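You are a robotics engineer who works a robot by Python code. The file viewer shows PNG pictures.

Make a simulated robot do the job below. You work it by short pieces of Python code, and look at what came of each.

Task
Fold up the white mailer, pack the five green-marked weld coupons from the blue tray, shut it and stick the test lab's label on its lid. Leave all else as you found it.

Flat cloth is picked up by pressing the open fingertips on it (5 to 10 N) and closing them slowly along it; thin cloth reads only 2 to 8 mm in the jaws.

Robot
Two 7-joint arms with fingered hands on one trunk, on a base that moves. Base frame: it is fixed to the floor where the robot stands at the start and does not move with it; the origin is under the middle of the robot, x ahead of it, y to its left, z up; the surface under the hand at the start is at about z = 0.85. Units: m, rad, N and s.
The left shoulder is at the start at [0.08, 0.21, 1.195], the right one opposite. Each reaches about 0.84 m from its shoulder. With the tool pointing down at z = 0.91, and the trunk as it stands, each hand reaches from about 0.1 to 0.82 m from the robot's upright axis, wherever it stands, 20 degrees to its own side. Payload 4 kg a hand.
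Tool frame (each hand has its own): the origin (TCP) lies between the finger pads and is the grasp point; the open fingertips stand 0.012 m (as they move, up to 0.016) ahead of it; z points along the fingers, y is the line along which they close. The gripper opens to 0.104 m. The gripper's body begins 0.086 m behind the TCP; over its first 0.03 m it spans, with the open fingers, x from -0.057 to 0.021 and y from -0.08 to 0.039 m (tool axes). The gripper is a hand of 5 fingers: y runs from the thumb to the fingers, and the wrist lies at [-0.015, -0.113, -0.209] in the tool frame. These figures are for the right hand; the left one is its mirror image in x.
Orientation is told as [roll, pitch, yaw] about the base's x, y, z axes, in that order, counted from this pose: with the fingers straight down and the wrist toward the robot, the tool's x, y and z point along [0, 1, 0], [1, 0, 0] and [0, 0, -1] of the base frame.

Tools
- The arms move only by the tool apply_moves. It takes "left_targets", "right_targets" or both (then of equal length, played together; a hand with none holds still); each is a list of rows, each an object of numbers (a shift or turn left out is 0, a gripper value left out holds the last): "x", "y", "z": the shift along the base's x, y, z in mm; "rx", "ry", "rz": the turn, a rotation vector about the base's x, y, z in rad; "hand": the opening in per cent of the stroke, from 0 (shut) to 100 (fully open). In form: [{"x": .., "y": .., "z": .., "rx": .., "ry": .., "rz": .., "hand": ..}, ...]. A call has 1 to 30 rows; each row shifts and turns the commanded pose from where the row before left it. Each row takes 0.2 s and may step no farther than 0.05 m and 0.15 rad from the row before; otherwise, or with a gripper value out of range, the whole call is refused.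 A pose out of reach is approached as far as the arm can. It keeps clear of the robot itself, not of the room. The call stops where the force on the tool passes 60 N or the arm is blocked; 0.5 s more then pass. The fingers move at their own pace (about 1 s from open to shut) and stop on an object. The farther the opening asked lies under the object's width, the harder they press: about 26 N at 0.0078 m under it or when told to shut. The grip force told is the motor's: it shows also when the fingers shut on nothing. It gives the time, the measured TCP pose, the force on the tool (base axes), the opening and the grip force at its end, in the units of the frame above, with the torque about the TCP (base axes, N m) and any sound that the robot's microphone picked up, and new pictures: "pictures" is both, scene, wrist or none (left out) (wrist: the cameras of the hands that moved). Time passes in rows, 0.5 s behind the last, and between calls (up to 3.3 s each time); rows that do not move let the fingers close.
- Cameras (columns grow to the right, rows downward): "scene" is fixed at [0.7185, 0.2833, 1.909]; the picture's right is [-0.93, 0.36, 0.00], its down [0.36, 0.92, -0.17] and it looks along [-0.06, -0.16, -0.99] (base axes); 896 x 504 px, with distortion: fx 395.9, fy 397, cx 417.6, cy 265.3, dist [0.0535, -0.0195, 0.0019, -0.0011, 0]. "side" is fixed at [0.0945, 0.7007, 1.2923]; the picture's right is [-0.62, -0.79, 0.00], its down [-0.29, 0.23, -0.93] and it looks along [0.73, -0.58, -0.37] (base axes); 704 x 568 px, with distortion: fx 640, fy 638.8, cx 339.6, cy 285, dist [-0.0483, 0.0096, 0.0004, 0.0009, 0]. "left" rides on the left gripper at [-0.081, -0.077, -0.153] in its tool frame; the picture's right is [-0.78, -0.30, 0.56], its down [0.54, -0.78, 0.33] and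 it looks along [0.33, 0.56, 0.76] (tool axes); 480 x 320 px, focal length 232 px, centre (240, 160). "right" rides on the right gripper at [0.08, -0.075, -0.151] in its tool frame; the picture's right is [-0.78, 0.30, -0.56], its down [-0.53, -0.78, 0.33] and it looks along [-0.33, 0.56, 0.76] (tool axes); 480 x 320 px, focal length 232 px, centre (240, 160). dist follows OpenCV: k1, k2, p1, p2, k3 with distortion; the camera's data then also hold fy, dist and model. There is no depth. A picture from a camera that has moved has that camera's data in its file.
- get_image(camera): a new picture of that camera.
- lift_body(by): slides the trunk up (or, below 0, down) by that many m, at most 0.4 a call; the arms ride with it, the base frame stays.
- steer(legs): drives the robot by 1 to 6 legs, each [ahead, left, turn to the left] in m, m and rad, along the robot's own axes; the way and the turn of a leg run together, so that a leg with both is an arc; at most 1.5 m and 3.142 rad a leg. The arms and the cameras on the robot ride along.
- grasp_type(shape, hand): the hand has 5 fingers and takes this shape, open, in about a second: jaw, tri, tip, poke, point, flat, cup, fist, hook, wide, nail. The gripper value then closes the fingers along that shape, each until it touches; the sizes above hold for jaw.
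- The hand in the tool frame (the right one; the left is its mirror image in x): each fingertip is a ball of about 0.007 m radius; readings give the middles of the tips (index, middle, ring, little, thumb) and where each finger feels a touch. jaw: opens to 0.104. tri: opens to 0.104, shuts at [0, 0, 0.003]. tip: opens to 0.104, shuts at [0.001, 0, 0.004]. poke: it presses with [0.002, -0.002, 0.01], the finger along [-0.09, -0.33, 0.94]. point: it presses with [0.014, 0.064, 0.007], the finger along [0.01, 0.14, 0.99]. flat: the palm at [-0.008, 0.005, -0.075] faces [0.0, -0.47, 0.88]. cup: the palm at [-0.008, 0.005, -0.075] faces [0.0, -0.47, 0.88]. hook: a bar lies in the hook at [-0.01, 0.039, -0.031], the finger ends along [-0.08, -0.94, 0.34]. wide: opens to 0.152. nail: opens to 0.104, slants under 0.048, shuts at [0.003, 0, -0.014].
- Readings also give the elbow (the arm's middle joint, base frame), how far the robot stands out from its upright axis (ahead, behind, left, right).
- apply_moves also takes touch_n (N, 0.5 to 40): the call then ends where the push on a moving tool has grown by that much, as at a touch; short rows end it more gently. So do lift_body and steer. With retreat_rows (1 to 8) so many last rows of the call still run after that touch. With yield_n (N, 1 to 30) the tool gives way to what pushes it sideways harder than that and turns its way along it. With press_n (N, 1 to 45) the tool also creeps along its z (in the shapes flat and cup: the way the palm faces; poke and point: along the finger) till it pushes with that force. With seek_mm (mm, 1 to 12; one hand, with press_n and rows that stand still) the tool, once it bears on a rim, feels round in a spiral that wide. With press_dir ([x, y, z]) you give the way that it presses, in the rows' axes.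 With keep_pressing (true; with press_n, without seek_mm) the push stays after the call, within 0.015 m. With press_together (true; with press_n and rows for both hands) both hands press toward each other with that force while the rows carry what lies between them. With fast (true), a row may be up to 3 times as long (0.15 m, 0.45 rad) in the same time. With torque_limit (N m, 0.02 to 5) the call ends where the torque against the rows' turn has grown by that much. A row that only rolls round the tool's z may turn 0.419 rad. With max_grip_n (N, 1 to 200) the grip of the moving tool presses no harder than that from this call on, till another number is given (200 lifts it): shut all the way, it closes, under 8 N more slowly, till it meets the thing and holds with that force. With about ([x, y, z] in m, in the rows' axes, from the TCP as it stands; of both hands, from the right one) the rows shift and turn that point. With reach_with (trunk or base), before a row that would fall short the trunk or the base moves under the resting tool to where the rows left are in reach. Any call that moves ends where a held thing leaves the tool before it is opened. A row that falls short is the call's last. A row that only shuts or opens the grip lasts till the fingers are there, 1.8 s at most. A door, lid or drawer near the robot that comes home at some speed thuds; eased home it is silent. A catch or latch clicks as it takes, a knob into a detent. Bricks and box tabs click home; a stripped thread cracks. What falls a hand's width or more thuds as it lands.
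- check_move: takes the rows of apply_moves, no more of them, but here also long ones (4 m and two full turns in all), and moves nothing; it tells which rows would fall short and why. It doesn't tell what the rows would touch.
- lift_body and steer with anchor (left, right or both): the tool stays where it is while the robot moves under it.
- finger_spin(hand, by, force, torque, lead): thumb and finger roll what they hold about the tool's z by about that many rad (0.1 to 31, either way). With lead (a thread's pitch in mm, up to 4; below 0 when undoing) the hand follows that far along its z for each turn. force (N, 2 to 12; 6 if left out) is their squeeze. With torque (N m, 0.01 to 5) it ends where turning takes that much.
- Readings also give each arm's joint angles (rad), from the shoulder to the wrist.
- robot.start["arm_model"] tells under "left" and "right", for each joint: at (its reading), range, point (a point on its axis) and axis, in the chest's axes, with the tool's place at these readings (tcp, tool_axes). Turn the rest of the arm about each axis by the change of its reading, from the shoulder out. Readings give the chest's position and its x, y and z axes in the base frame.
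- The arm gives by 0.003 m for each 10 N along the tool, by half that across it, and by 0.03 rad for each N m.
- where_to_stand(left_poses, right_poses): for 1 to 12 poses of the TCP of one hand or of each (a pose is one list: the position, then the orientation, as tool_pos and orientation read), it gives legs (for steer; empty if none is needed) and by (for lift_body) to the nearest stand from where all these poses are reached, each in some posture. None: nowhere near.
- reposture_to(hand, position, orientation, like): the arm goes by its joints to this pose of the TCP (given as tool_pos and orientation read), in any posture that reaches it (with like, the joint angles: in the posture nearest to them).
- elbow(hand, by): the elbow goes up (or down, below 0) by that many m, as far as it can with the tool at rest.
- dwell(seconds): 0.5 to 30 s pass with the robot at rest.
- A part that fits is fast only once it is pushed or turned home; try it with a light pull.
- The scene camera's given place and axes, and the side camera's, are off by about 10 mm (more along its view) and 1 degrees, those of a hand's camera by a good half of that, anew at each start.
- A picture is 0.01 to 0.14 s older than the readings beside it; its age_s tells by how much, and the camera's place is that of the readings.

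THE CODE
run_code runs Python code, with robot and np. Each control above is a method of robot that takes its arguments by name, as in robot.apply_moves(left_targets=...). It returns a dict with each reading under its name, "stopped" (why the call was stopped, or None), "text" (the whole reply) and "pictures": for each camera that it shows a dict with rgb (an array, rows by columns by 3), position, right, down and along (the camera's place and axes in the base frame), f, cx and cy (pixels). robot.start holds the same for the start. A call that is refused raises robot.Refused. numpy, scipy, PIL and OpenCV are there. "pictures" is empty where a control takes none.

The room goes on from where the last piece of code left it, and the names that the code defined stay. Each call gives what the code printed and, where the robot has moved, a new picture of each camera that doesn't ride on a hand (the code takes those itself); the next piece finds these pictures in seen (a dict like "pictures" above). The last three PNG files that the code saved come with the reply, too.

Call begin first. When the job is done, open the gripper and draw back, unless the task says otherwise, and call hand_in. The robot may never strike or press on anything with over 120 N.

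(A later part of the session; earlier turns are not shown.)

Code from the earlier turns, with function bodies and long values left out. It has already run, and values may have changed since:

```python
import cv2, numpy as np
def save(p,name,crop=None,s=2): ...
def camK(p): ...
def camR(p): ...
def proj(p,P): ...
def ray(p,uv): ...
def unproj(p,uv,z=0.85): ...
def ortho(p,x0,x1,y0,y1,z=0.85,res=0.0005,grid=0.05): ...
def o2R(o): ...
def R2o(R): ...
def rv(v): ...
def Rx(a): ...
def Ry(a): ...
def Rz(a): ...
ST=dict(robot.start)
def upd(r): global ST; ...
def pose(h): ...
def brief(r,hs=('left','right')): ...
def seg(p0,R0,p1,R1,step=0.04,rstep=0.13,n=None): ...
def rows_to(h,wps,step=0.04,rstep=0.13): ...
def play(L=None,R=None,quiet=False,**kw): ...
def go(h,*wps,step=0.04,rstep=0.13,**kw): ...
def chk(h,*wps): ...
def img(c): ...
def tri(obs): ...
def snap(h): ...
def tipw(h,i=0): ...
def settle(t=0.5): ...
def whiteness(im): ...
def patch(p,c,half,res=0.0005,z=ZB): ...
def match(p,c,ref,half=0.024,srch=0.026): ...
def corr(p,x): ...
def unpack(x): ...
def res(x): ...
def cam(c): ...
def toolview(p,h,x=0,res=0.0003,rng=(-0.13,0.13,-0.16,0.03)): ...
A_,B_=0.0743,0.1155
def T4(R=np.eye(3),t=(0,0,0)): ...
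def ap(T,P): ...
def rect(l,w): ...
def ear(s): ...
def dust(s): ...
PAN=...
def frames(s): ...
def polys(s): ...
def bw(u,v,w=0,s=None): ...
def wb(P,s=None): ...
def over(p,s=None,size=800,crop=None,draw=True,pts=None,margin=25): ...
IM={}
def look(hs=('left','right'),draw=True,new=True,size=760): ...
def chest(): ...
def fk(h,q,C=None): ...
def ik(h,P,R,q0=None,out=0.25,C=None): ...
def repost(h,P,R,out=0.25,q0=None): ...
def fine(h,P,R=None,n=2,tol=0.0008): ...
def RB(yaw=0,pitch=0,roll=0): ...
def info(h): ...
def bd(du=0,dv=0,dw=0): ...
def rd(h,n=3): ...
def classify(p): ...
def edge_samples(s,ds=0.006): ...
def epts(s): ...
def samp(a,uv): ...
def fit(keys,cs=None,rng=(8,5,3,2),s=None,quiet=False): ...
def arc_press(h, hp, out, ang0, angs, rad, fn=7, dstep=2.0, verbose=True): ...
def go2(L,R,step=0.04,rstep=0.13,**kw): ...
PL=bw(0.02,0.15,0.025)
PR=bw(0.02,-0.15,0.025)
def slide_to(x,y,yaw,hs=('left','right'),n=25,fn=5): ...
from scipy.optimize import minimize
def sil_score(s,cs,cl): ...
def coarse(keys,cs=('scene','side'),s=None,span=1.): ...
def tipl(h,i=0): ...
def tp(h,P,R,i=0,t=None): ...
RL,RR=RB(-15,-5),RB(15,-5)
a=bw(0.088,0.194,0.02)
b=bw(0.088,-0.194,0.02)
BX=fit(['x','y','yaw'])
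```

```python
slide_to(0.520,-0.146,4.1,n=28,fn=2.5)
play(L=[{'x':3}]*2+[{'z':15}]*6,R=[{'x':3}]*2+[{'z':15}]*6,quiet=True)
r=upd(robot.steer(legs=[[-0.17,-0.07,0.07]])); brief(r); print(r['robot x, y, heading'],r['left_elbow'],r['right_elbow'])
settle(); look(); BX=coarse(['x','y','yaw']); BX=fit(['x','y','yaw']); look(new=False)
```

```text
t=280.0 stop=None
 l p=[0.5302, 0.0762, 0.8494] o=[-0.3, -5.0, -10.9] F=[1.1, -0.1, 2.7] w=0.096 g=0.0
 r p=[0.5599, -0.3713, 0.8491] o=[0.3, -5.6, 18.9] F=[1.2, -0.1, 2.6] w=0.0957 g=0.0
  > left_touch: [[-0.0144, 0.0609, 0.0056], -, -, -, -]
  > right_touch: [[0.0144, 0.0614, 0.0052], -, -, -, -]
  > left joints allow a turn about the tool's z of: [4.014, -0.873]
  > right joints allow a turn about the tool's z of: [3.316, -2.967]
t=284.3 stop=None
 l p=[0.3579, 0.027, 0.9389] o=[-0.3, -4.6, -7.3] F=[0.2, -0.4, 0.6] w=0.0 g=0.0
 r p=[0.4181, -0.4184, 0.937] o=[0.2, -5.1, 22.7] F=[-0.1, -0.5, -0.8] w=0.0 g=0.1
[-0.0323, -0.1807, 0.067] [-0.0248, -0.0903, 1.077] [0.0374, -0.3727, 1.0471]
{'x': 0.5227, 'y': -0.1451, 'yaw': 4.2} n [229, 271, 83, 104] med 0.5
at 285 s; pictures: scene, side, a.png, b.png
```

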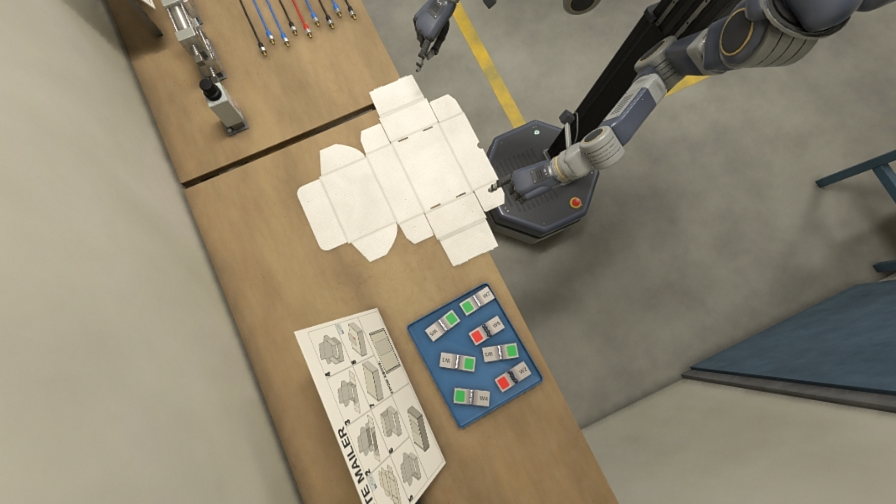

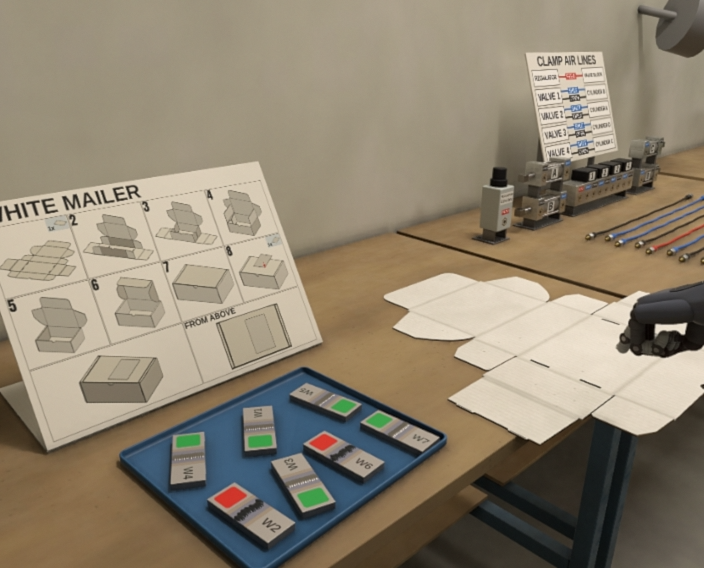

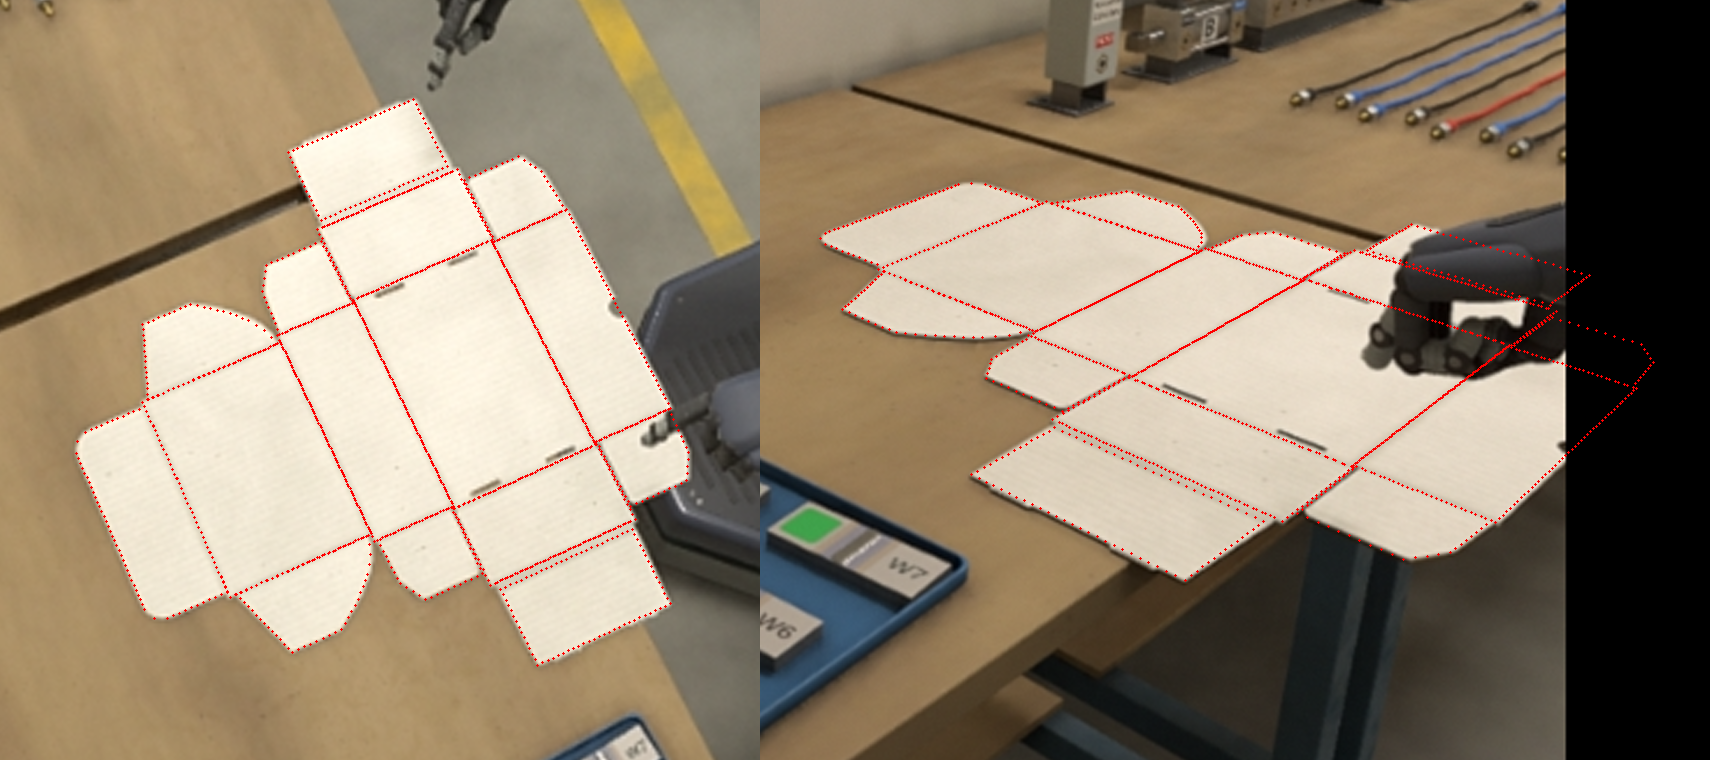

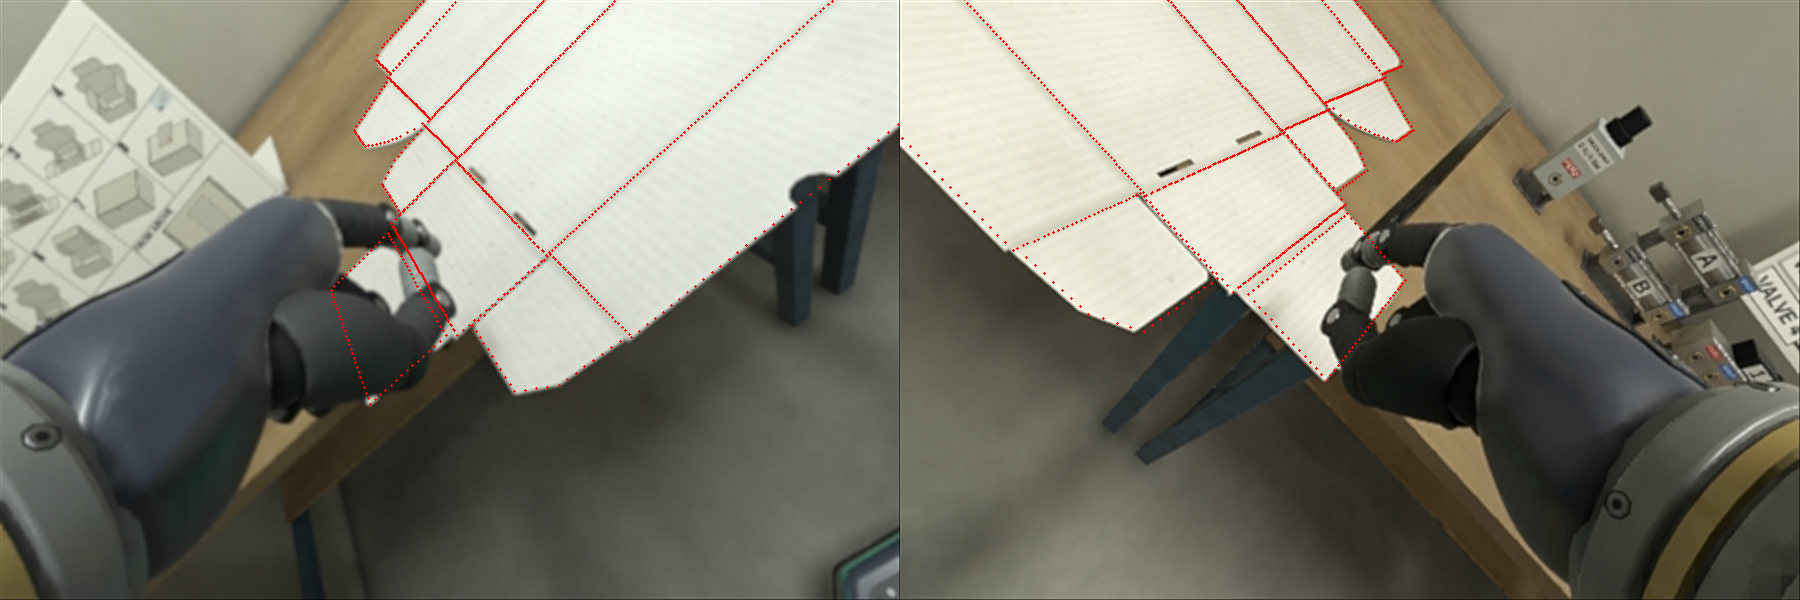

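```python
MCP=np.array([[0.008,0.030,-0.080],[-0.010,0.032,-0.079],[-0.028,0.027,-0.081],[-0.044,0.020,-0.085]])
def chain(name,pts,rs):
    out=[]; pts=np.array(pts,float)
    for i in range(len(pts)-1):
        n=max(2,int(np.linalg.norm(pts[i+1]-pts[i])/0.005))
        for t in np.linspace(0,1,n): out.append((name,pts[i]+(pts[i+1]-pts[i])*t,rs[i]+(rs[i+1]-rs[i])*t))
    return out
FN=['idx','mid','ring','lit']
CURL=[None,[[-0.010,0.028,-0.028],[-0.010,0.001,-0.032],[-0.010,-0.005,-0.052]],[[-0.026,0.020,-0.036],[-0.025,-0.005,-0.04],[-0.025,-0.009,-0.058]],[[-0.04,0.012,-0.046],[-0.038,-0.008,-0.05],[-0.037,-0.01,-0.064]]]
def handmodel(shape,w=0.):
    S=[]
    for m in MCP: S+=chain('palm',[m,[m[0]*0.85,-0.012,-0.102],[m[0]*0.5-0.007,-0.05,-0.122]],[0.011,0.016,0.021])
    S+=chain('wrist',[[-0.015,-0.058,-0.132],[-0.015,-0.085,-0.17],[-0.015,-0.113,-0.209]],[0.034,0.04,0.05])
    S+=chain('cam',[[0.01,-0.085,-0.17],[0.075,-0.082,-0.163],[0.082,-0.079,-0.157]],[0.008,0.008,0.022])
    tb=[0.008,-0.026,-0.09]
    if shape=='point':
        F=[[[0.012,0.052,-0.041],[0.013,0.058,-0.017],[0.014,0.063,0]]]+CURL[1:]; T=[tb,[0.016,-0.017,-0.05],[0.017,0.009,-0.028],[0.017,0.031,-0.028]]
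    elif shape=='poke':
        F=[[[0.005,0.02,-0.036],[0.003,0.008,-0.013],[0.002,0.001,0.003]]]+CURL[1:]; T=[tb,[0.012,-0.045,-0.053],[0.012,-0.02,-0.028],[0.008,0,-0.04]]
    elif shape=='flat':
        F=[[[0.009,0.062,-0.05],[0.01,0.08,-0.032],[0.011,0.093,-0.0195]],[[-0.01,0.072,-0.052],[-0.0105,0.092,-0.034],[-0.0107,0.106,-0.019]],[[-0.03,0.066,-0.055],[-0.031,0.085,-0.038],[-0.0325,0.097,-0.024]],[[-0.049,0.05,-0.063],[-0.052,0.064,-0.048],[-0.055,0.0746,-0.036]]]; T=[tb,[0.025,0.008,-0.072],[0.034,0.036,-0.057],[0.0405,0.056,-0.047]]
    elif shape in('jaw','tip'):
        g=w/2; F=[[[0.007,0.029+g*0.55,-0.035-g*0.1],[0.006,0.016+g*0.85,-0.012],[0.006,0.005+g,0.004]],[[-0.01,0.032+g*0.5,-0.029-g*0.1],[-0.0105,0.016+g*0.85,-0.009],[-0.011,0.005+g,0.004]],[[-0.027,0.031+g*0.5,-0.035-g*0.1],[-0.027,0.016+g*0.85,-0.013],[-0.027,0.006+g,0]],[[-0.043,0.017+g*0.6,-0.046-g*0.1],[-0.042,0.011+g*0.85,-0.025],[-0.042,0.008+g,-0.013]]]; T=[tb,[0.004,-0.027-g*0.4,-0.05],[0,-0.012-g*0.9,-0.021],[0,-0.005-g,0.002]]
        if shape=='tip': F=[F[0]]+CURL[1:]
    elif shape=='nail':
        g=w/2+0.007; F=[[[0.004,0.027+g*0.9,-0.033-g*0.4],[0.002,0.014+g,-0.02],[0.001,g,-0.014]]]+CURL[1:]; T=[tb,[0.004,-0.043,-0.054],[0.002,-0.022-g,-0.021],[0.001,-g,-0.015]]
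    elif shape=='hook':
        F=[[[0.009,0.062,-0.05],[0.009,0.053,-0.025],[0.0084,0.035,-0.015]],[[-0.01,0.066,-0.046],[-0.01,0.058,-0.018],[-0.0103,0.04,-0.009]],[[-0.03,0.06,-0.05],[-0.029,0.051,-0.023],[-0.028,0.033,-0.014]],[[-0.048,0.047,-0.058],[-0.047,0.041,-0.037],[-0.0467,0.025,-0.03]]]; T=[tb,[0.028,0.006,-0.07],[0.04,0.032,-0.054],[0.049,0.05,-0.042]]
    for n,m,f in zip(FN,MCP,F): S+=chain(n,[m]+list(f[:2]),[0.0095,0.0085,0.008])+chain(n+'T',f[1:],[0.007,0.007])
    S+=chain('thumb',T[:3],[0.014,0.0105,0.008])+chain('thumbT',T[2:],[0.007,0.007])
    return np.array([s[0] for s in S]),np.array([s[1] for s in S]),np.array([s[2] for s in S])
def handpts(h,shape,P,R,w=0.):
    n,p,r=handmodel(shape,w); p=p*([-1,1,1] if h=='left' else [1,1,1]); return n,P+p@R.T,r
def pdist(Q,poly):
    poly=np.array(poly); a=poly; b=np.roll(poly,-1,0); d=b-a
    t=np.clip(((Q[:,None,:2]-a)*d).sum(2)/(d*d).sum(1),0,1); e=np.linalg.norm(Q[:,None,:2]-a-t[...,None]*d,axis=2).min(1)
    cr=d[:,0]*(Q[:,None,1]-a[:,1])-d[:,1]*(Q[:,None,0]-a[:,0]); ins=(cr>=0).all(1)|(cr<=0).all(1)
    return np.hypot(np.where(ins,0,e),Q[:,2])
def tabled(W):
    dx=(0.478-0.071*W[:,1])-W[:,0]; dz=W[:,2]-0.85
    return np.where((dx<=0)&(dz<=0),np.maximum(dx,dz),np.hypot(np.maximum(dx,0),np.maximum(dz,0)))
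def clear(h,shape,P,R,s=None,w=0.,lim=0.008,other=None,skip=()):
    s=s or BX; n,W,r=handpts(h,shape,P,R,w); Fm=frames(s); out=[]
    ds={k:pdist(ap(np.linalg.inv(Fm[k]),W),PAN[k][3])-r-0.001 for k in PAN if k not in skip}; ds['table']=tabled(W)-r
    if other:
        n2,W2,r2=handpts(*other); ds['other']=(np.linalg.norm(W[:,None]-W2[None],axis=2)-r2).min(1)-r-0.005
    for k,d in ds.items():
        parts={}
        for i in np.where(d<lim)[0]: parts[n[i]]=min(parts.get(n[i],1),d[i])
        if parts: out.append(k+':'+','.join('%s%+.0f'%(a,b*1000) for a,b in sorted(parts.items(),key=lambda t:t[1])[:3]))
    return ' '.join(out)
def onpanel(k,x,y,off,s=None): return ap(frames(s or BX)[k],[x,y,off])[0]
TIP={'flat':np.array([-0.0107,0.106,-0.019]),'point':np.array([0.014,0.063,0.]),'poke':np.array([0.002,0.001,0.003]),'jaw':np.array([0,0,0.004])}
def tq(h,shape,P,R): return (np.array(P)-R@(TIP[shape]*([-1,1,1] if h=='left' else [1,1,1])),R)
upd(robot.grasp_type(shape='jaw',hand='left')); play(L=[{'hand':0}]*2,quiet=True)
upd(robot.grasp_type(shape='flat',hand='right')); settle(); print(ST['right_fingertips'])
HL=(bw(0.045,0.05,0.012),RB(-65,-5))
path=[]
for a in range(0,161,20):
    s=dict(BX,F=a); R=RB(0,-33+max(0,a-40)*0.35); P=tq('right','flat',onpanel('F',0.062,0.04,-0.008,s),R); path.append(P)
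    print(a,'R',clear('right','flat',*P,s=s,other=('left','jaw',*HL)),'| L',clear('left','jaw',*HL,s=s))
print(chk('left',(HL[0]+[0,0,0.1],HL[1]),HL)[:200])
st=(path[0][0]+bw(-0.06,0,-0.015)-bw(0,0,0),path[0][1])
print(chk('right',(st[0]+[-0.0,-0.05,0.12],st[1]),st,*path)[:400])
```

```text
[[0.0119, 0.0965, -0.0242], [-0.0105, 0.1057, -0.0203], [-0.0324, 0.0975, -0.024], [-0.0543, 0.0767, -0.036], [0.0402, 0.0566, -0.0471]]
0 R F:mid-6,midT-5,ringT-2 | L base:idxT-1,midT-1,thumbT+0 B:ringT+3 table:idxT+1,midT+1,thumbT+3
20 R F:midT+0,mid+1,ringT+4 | L base:idxT-1,midT-1,thumbT+0 B:ringT+3 table:idxT+1,midT+1,thumbT+3
40 R F:midT+0,ringT+7 | L base:idxT-1,midT-1,thumbT+0 B:ringT+3 table:idxT+1,midT+1,thumbT+3
60 R F:midT+0 | L base:idxT-1,midT-1,thumbT+0 B:ringT+3 table:idxT+1,midT+1,thumbT+3
80 R F:midT+0 | L base:idxT-1,midT-1,thumbT+0 B:ringT+3 table:idxT+1,midT+1,thumbT+3
100 R F:midT+0 | L base:idxT-1,midT-1,thumbT+0 B:ringT+3 table:idxT+1,midT+1,thumbT+3
120 R F:midT+0 | L base:idxT-1,midT-1,thumbT+0 B:ringT+3 table:idxT+1,midT+1,thumbT+3
140 R F:midT-0 | L base:idxT-1,midT-1,thumbT+0 B:ringT+3 table:idxT+1,midT+1,thumbT+3
160 R F:midT+0,idxT+7 | L base:idxT-1,midT-1,thumbT+0 B:ringT+3 table:idxT+1,midT+1,thumbT+3
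every row is in reach
left fingertips at the last pose, as now bent (base frame): [[0.56, -0.097, 0.86], [0.575, -0.088, 0.861], [0.589, -0.081, 0.864], [0.621, -0.105, 0.879], [0.565, -0.091, 0.863]]
right hand would fall short: row 7 (row 7: the arm would meet the robot's body; short by 0.025 m and 0.122 rad; another posture of the arm reaches the last pose; with reach_with the robot looks for a place from which the rows are in reach)
right fingertips at the last pose, as now bent (base frame): [[0.495, -0.165, 0.887], [0.506, -0.187, 0.881], [0.499, -0.209, 0.887], [0.482, -0.233, 0.902], [0
at 292 s; pictures: scene, side
```

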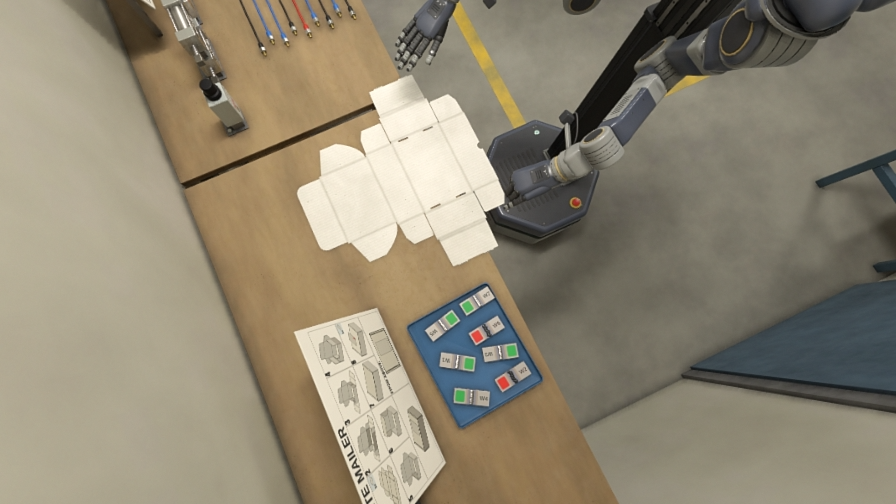

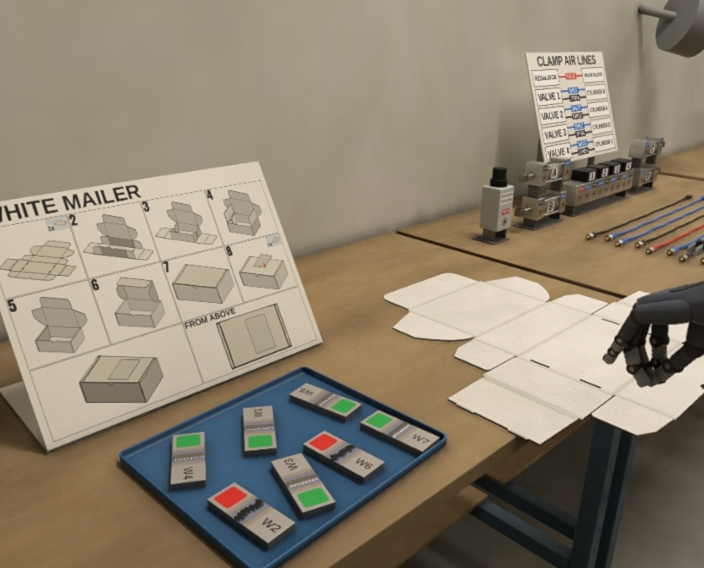

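```python
def Fpath(angs,yaw=25,v=0.045):
    out=[]
    for a in angs:
        s=dict(BX,F=a); R=RB(yaw*(1-max(0,a-40)/200),-42+max(0,a-20)*0.33); out.append(tq('right','flat',onpanel('F',0.062,v,-0.008,s),R))
    return out
path=Fpath(range(0,161,20))
for a,P in zip(range(0,161,20),path): print(a,clear('right','flat',*P,s=dict(BX,F=a),other=('left','jaw',*HL)),np.round(ik('right',*P,q0=ST['right_joint angles'])[0],2))
st=(path[0][0]+bw(-0.05,-0.02,-0.015)-bw(0,0,0),path[0][1])
print(chk('right',(st[0]+[-0.0,-0.05,0.12],st[1]),st,*path)[:400])
print(ST['right_joint angles'],ST['left_joint angles'],ST['right_elbow'],ST['left_elbow'])
```

```text
0 F:mid-3,midT-2,ring-1 [ 0.33 -0.33 -0.25  0.94  2.42 -0.82 -2.8 ]
20 F:midT-0,ringT+2,mid+4 [ 0.2  -0.37 -0.2   1.07  2.47 -0.74 -2.78]
40 F:midT+0,ringT+1,ring+7 [-0.13 -0.45 -0.08  1.34  2.57 -0.41 -2.72]
60 F:midT+0,ringT+1 [-0.28 -0.48 -0.06  1.54  2.57 -0.09 -2.62]
80 F:midT-0,ringT+2 [ 0.07 -0.47 -0.26  1.68  0.45 -0.23 -0.64]
100 F:midT-0,ringT+3 [ 0.04 -0.38 -0.32  1.74 -0.05 -0.47 -0.08]
120 F:midT+0,ringT+5 [ 0.1  -0.25 -0.42  1.74 -0.16 -0.71  0.08]
140 F:midT+0,ringT+6 [-0.3  -0.1  -0.13  1.69 -0.17 -0.93  0.26]
160 F:midT+0,ringT+7,idxT+7 [ 0.75  0.08 -1.26  1.61 -0.12 -1.09  0.38]
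right hand would fall short: row 10, 11 (row 10: joint 1, 5 at its end (1 is at the shoulder); short by 0.014 m and 0.122 rad; another posture of the arm reaches the last pose; with reach_with the robot looks for a place from which the rows are in reach)
right fingertips at the last pose, as now bent (base frame): [[0.491, -0.172, 0.886], [0.506, -0.192, 0.881], [0.503, -0.215, 0.886], [0.489, -0.
[0.785, -0.023, -0.323, 1.826, 0.517, -1.283, -0.812] [1.18, -0.424, -0.826, 2.011, 0.148, -1.131, -0.71] [0.0377, -0.3731, 1.0472] [-0.0256, -0.0889, 1.0764]
at 292 s; pictures: scene, side
```

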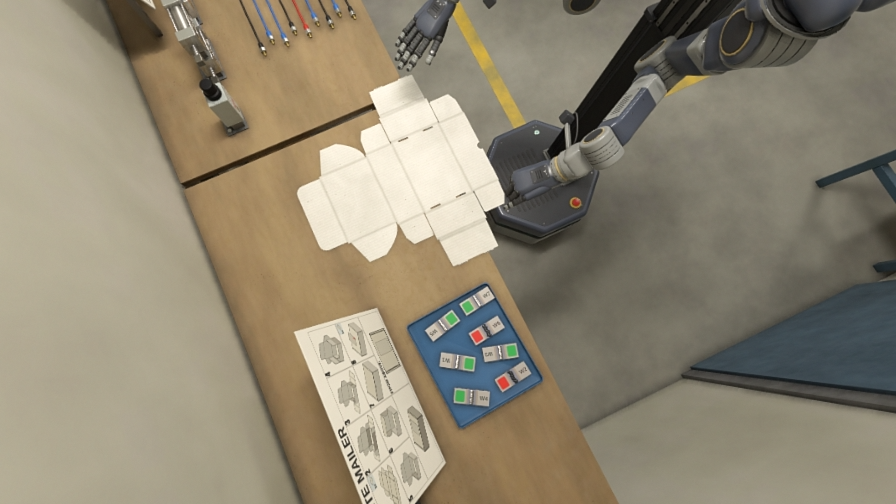

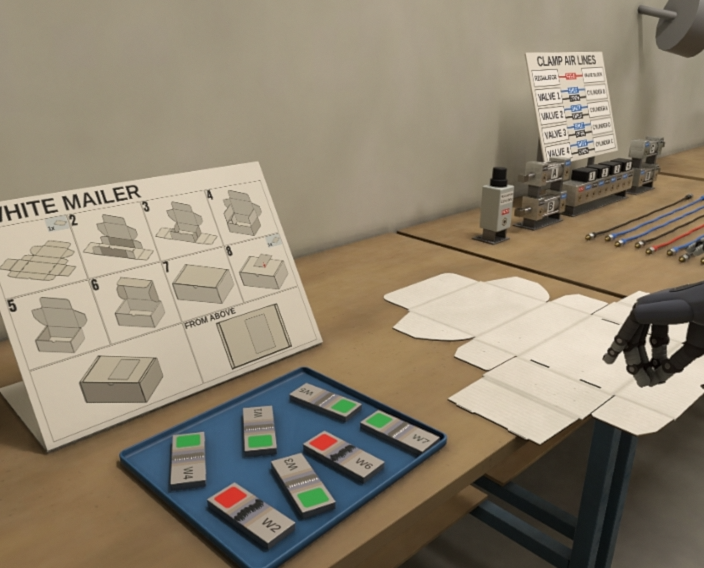

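```python
play(L=[{'z':25}]*5,R=[{'z':25}]*5,quiet=True)
r=upd(robot.lift_body(by=-0.08))
def hold(h,P,R,fn=10,via=0.10):
    P=np.array(P,float); go(h,(P+[0,0,via],R),(P+[0,0,0.012],R),quiet=True); fine(h,P+[0,0,0.012],R,n=1,tol=0.002)
    play(**{h[0].upper():[{'z':-1.5}]*16},touch_n=3,quiet=True)
    r=play(**{h[0].upper():[{'z':0.}]*6},press_n=fn,press_dir=[0,0,-1],keep_pressing=True,quiet=True); info(h); print(ST[h+'_elbow'],ST[h+'_joint angles'])
print(chk('left',(HL[0]+[0,0,0.1],HL[1]),HL)[:200])
hold('left',*HL)
def Fpath(angs,yaw=15,v=0.045,rad=0.062):
    out=[]
    for a in angs:
        s=dict(BX,F=a); R=RB(yaw,-24+max(0,a-30)*0.2); out.append(tq('right','flat',onpanel('F',rad,v,-0.008,s),R))
    return out
angs=[-15]+list(range(0,161,20)); path=Fpath(angs)
for a,P in zip(angs,path): print(a,clear('right','flat',*P,s=dict(BX,F=max(a,0)),other=('left','jaw',*HL)),np.round(ik('right',*P,q0=ST['right_joint angles'])[0],2))
st=(path[0][0]+bw(-0.04,-0.01,0)-bw(0,0,0),path[0][1]); print(wb(st[0]+st[1]@TIP['flat']),wb(tipw('right',1)))
print(chk('right',(st[0]+[-0.0,-0.03,0.12],st[1]),st,*path)[:400])
```

```text
every row is in reach
left fingertips at the last pose, as now bent (base frame): [[0.559, -0.099, 0.858], [0.574, -0.089, 0.859], [0.588, -0.082, 0.862], [0.62, -0.107, 0.877], [0.564, -0.092, 0.862]
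t=301.5 stop=stopped in row 10 (left hand): the force on the tool changed by as much as was asked; the commanded pose now lies on the row's line, as far along as the tool got
 l p=[0.5621, -0.0917, 0.8653] o=[0.2, -5.0, -61.0] F=[-0.8, 0.1, -0.3] w=0.0001 g=26.0
  > left joints allow a turn about the tool's z of: [0.698, -2.793]
  > stopped in row 10 (left hand): the force on the tool changed by as much as was asked; the commanded pose now lies on the row's line, as far along as the tool got
left tcp(box) [0.0437 0.05   0.0141] tips [[0.0398, 0.0447, 0.0101], [0.055, 0.0532, 0.0113], [0.0459, 0.051, 0.0145]] F [-0.4, -0.1, 9.6]
[0.2248, 0.1329, 1.0566] [0.33, 0.85, -0.942, 0.927, 1.229, -1.019, -0.929]
-15 F:ring+4,mid+5,ringT+7 [ 0.05 -0.6  -0.33  1.67 -0.96 -0.06  0.78]
0 F:mid-9,midT-8,ring-7 [-0.   -0.63 -0.31  1.74 -0.88 -0.1   0.72]
20 F:mid-2,ring-1,midT-1 [ 0.09 -0.67 -0.35  1.82 -0.26 -0.13  0.03]
40 F:midT+0,ringT+2,mid+4 [ 0.05 -0.65 -0.36  1.92 -0.31 -0.28  0.1 ]
60 F:midT+0,ringT+3 [-0.04 -0.56 -0.35  2.01 -0.32 -0.53  0.17]
80 F:midT-0,ringT+3 [-0.29 -0.41 -0.2   2.05 -0.3  -0.79  0.28]
100 F:midT-0,ringT+4 [ 0.03 -0.3  -0.42  2.04 -0.2  -0.95  0.1 ]
120 F:midT+0,ringT+5 [-0.37 -0.14 -0.07  2.   -0.14 -1.12  0.18]
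140 F:midT+0,ringT+6 [-0.42 -0.03  0.01  1.92 -0.09 -1.22  0.14]
160 F:midT+0,ringT+6,idxT+7 [ 0.69  0.12 -1.15  1.83 -0.02 -1.29  0.22]
[-0.17211685 -0.055      -0.02227419] [-0.02197511 -0.24118087  0.16358657]
every row is in reach
right fingertips at the last pose, as now bent (base frame): [[0.491, -0.174, 0.884], [0.507, -0.192, 0.88], [0.506, -0.215, 0.884], [0.494, -0.243, 0.898], [0.445, -0.16, 0.909]]
at 303 s; pictures: scene, side
```

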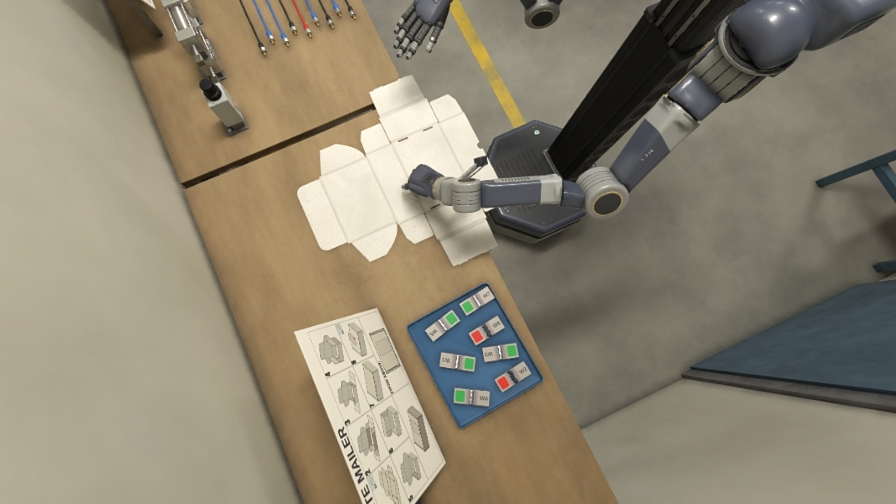

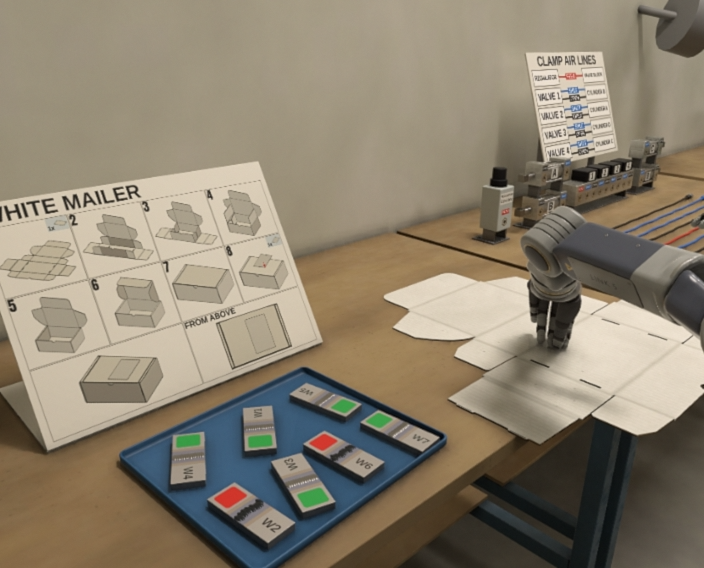

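```python
def mf(h,n=3):
    r=play(**{h[0].upper():[{'x':0.}]*n},quiet=True); return Rz(BX['yaw']).T@np.array(r[h+'_mean force']),r.get(h+'_touch')
go('right',(st[0]+[-0.0,-0.03,0.12],st[1]),st,quiet=True); fine('right',*st,n=1)
go('right',path[0],step=0.01,quiet=True)
def foldF(angs):
    for a in angs:
        go('right',Fpath([a])[0],step=0.005,quiet=True); f,t=mf('right'); q=wb(tipw('right',1))-[-A_,0,0.001]
        th=np.degrees(np.arctan2(q[2],-q[0])); rr=np.hypot(q[0],q[2])
        print(a,'tip ang %.0f'%(th+np.degrees(np.arcsin(0.008/rr))),'F',np.round(f,2),'M %.3f'%(-(q[2]*f[0]-q[0]*f[2])),t)
foldF([0,10,20,30,45,60,75,90])
BX['F']=90.; look(('right',)); 
save(over(IM['right'],size=600),'c.png',None,1)
foldF([80,70,60,50,40,30])
look(); BX['F']=50.; BX=coarse(['F']); BX=fit(['F','x','y','yaw']); look(new=False)
```

```text
0 tip ang -1 F [-1.78 -0.35 -1.51] M 0.080 [None, [-0.0112, 0.0936, -0.0437], None, None, None]
10 tip ang 8 F [-0.28 -0.22 -1.84] M 0.122 [None, [-0.0103, 0.0944, -0.0431], None, None, None]
20 tip ang 20 F [-1.3  -0.26 -1.97] M 0.137 [None, [-0.0112, 0.0939, -0.0439], None, None, None]
30 tip ang 33 F [-1.15  0.67 -2.33] M 0.164 [None, [-0.0116, 0.0978, -0.0427], None, None, None]
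45 tip ang 44 F [-2.38 -0.69 -2.39] M 0.211 [None, [-0.011, 0.0982, -0.0415], None, None, None]
60 tip ang 60 F [-2.84  0.4  -2.63] M 0.251 [None, [-0.0155, 0.1111, -0.0271], None, None, None]
75 tip ang 75 F [-3.84 -0.33 -2.45] M 0.281 [None, [-0.0119, 0.0982, -0.0375], None, None, None]
90 tip ang 89 F [-3.01 -0.01 -3.47] M 0.236 [None, [-0.0112, 0.1031, -0.0424], None, None, None]
80 tip ang 81 F [-1.1  -0.24 -2.55] M 0.110 [None, [-0.0122, 0.1003, -0.039], None, None, None]
70 tip ang 70 F [-0.79 -0.03 -2.18] M 0.104 [None, [-0.0115, 0.0994, -0.0379], None, None, None]
60 tip ang 60 F [-0.21  0.18 -2.12] M 0.094 [None, [-0.011, 0.09, -0.047], None, None, None]
50 tip ang 48 F [-1.19  0.05 -1.55] M 0.122 [None, [-0.0105, 0.0855, -0.0512], None, None, None]
40 tip ang 41 F [-0.71 -0.18 -1.47] M 0.100 [None, [-0.0109, 0.0894, -0.0469], None, None, None]
30 tip ang 32 F [-0.29  0.05 -1.32] M 0.084 [None, None, [-0.0329, 0.0849, -0.0464], None, None]
{'F': 24.9, 'x': 0.5212, 'y': -0.1464, 'yaw': 4.7} n [224, 184, 70, 95] med 0.27
at 340 s; pictures: scene, side, c.png, a.png, b.png
```

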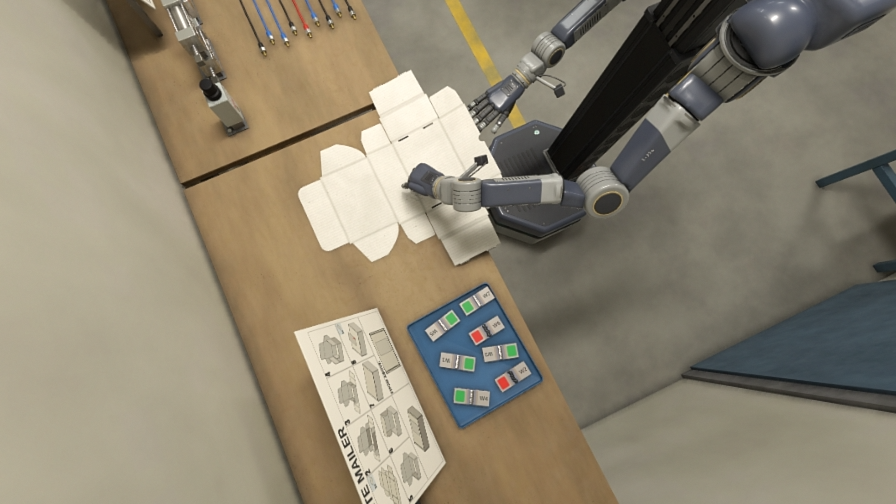

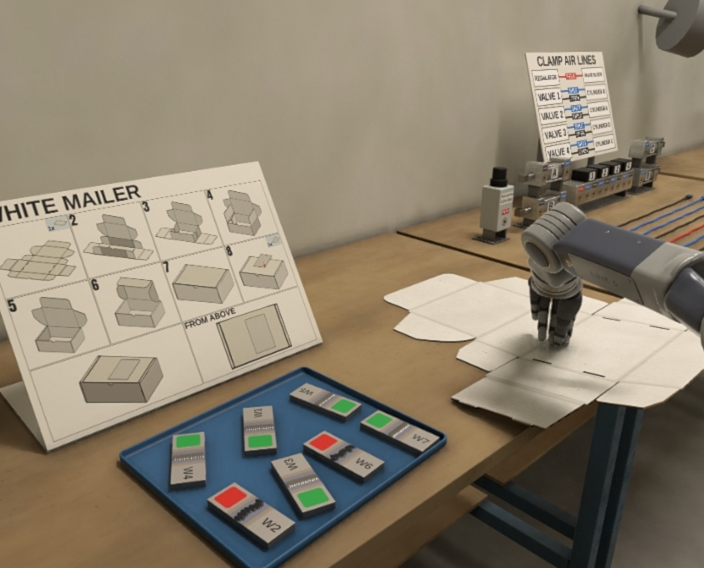

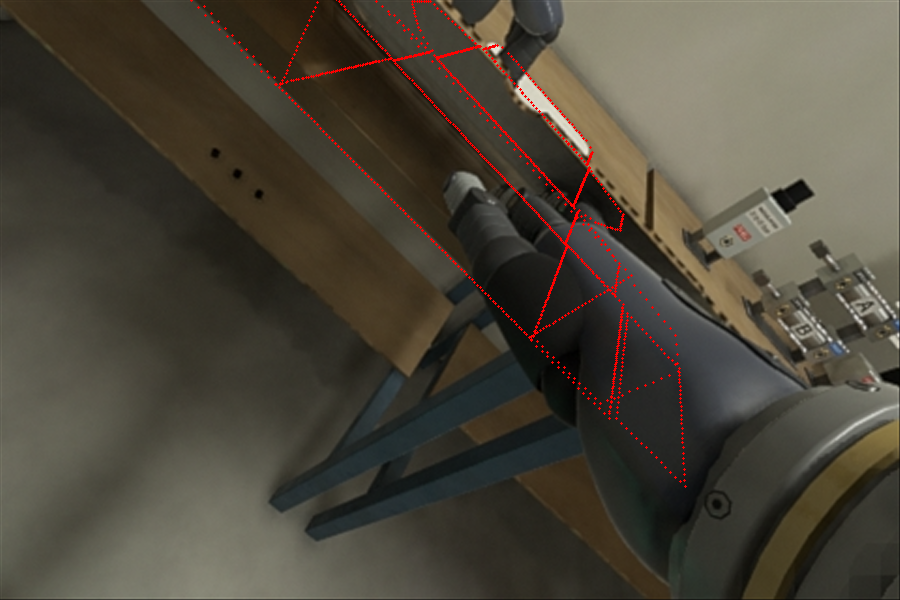

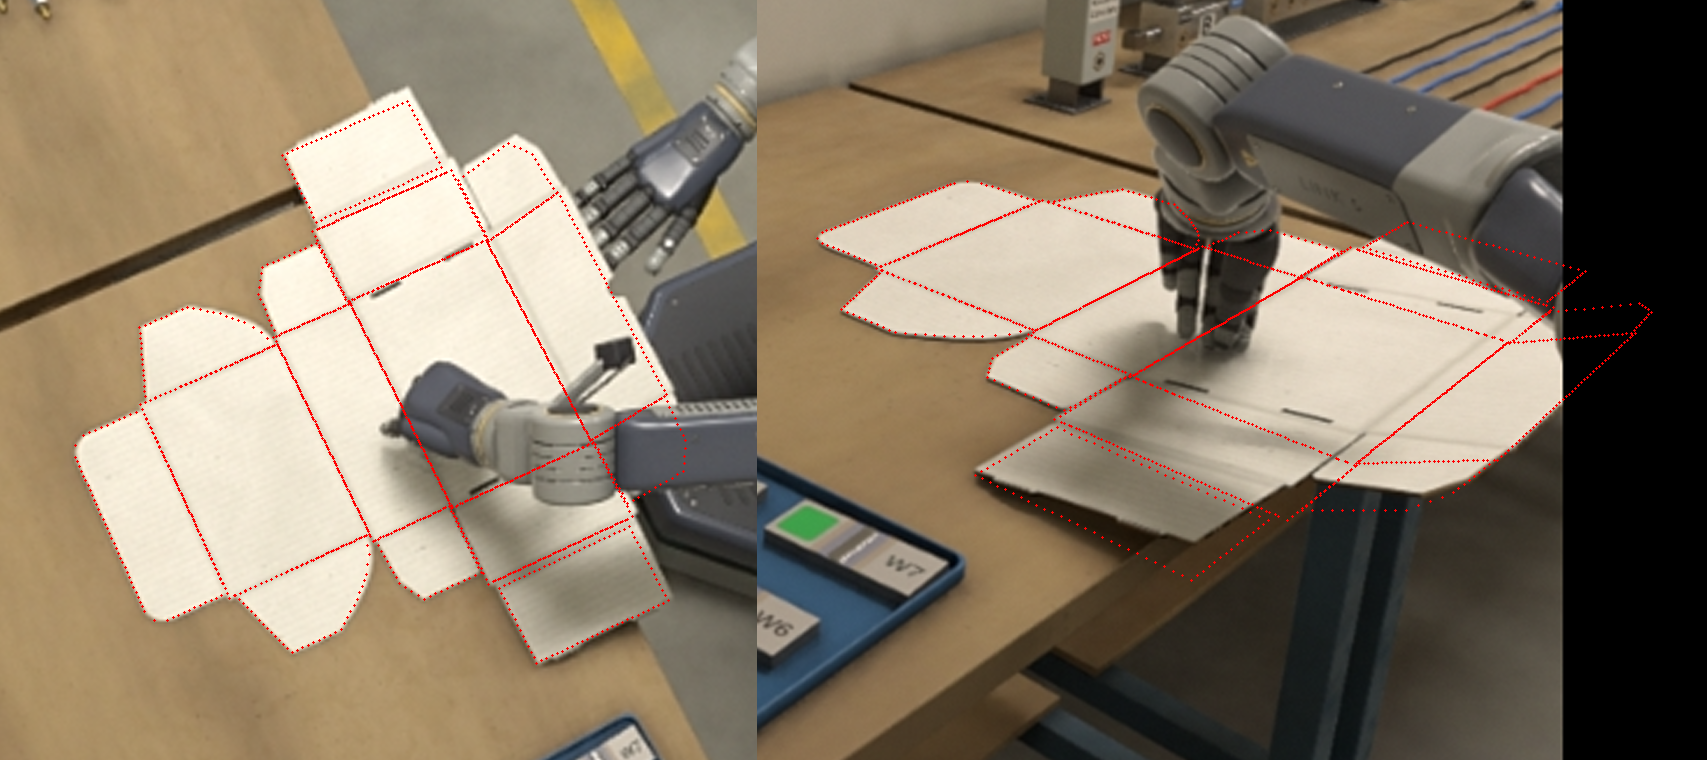

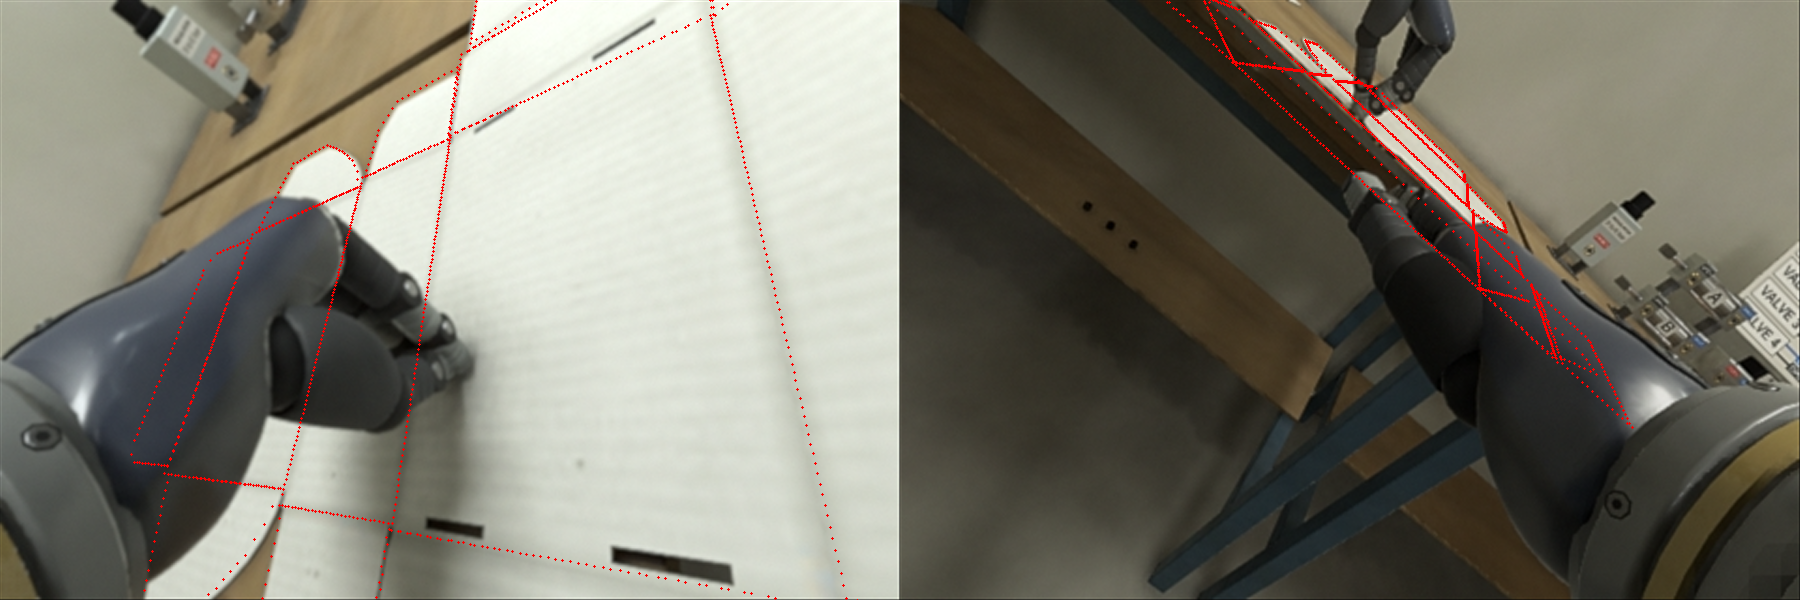

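```python
go('right',*Fpath([20,10,0,-15]),step=0.006,quiet=True); go('right',st,step=0.01,quiet=True); settle()
print(ST['left_fingertips'],ST['left_contact_force'])
look(); BX['F']=5.; BX=fit(['F','x','y','yaw','B','pitch','z']); look(new=False)
```

```text
[[-0.0063, 0.0021, 0.0042], [0.0116, 0.0017, 0.003], [0.0268, 0.003, -0.0001], [0.0428, 0.0408, -0.0118], [0.0022, 0.0018, -0.0002]] [-0.8, -1.2, 9.2]
{'F': 9.6, 'x': 0.5211, 'y': -0.1467, 'yaw': 5.0, 'B': 2.1, 'pitch': -3.3, 'z': 0.8482} n [225, 191, 74, 154] med 0.35
at 344 s; pictures: scene, side, a.png, b.png
```

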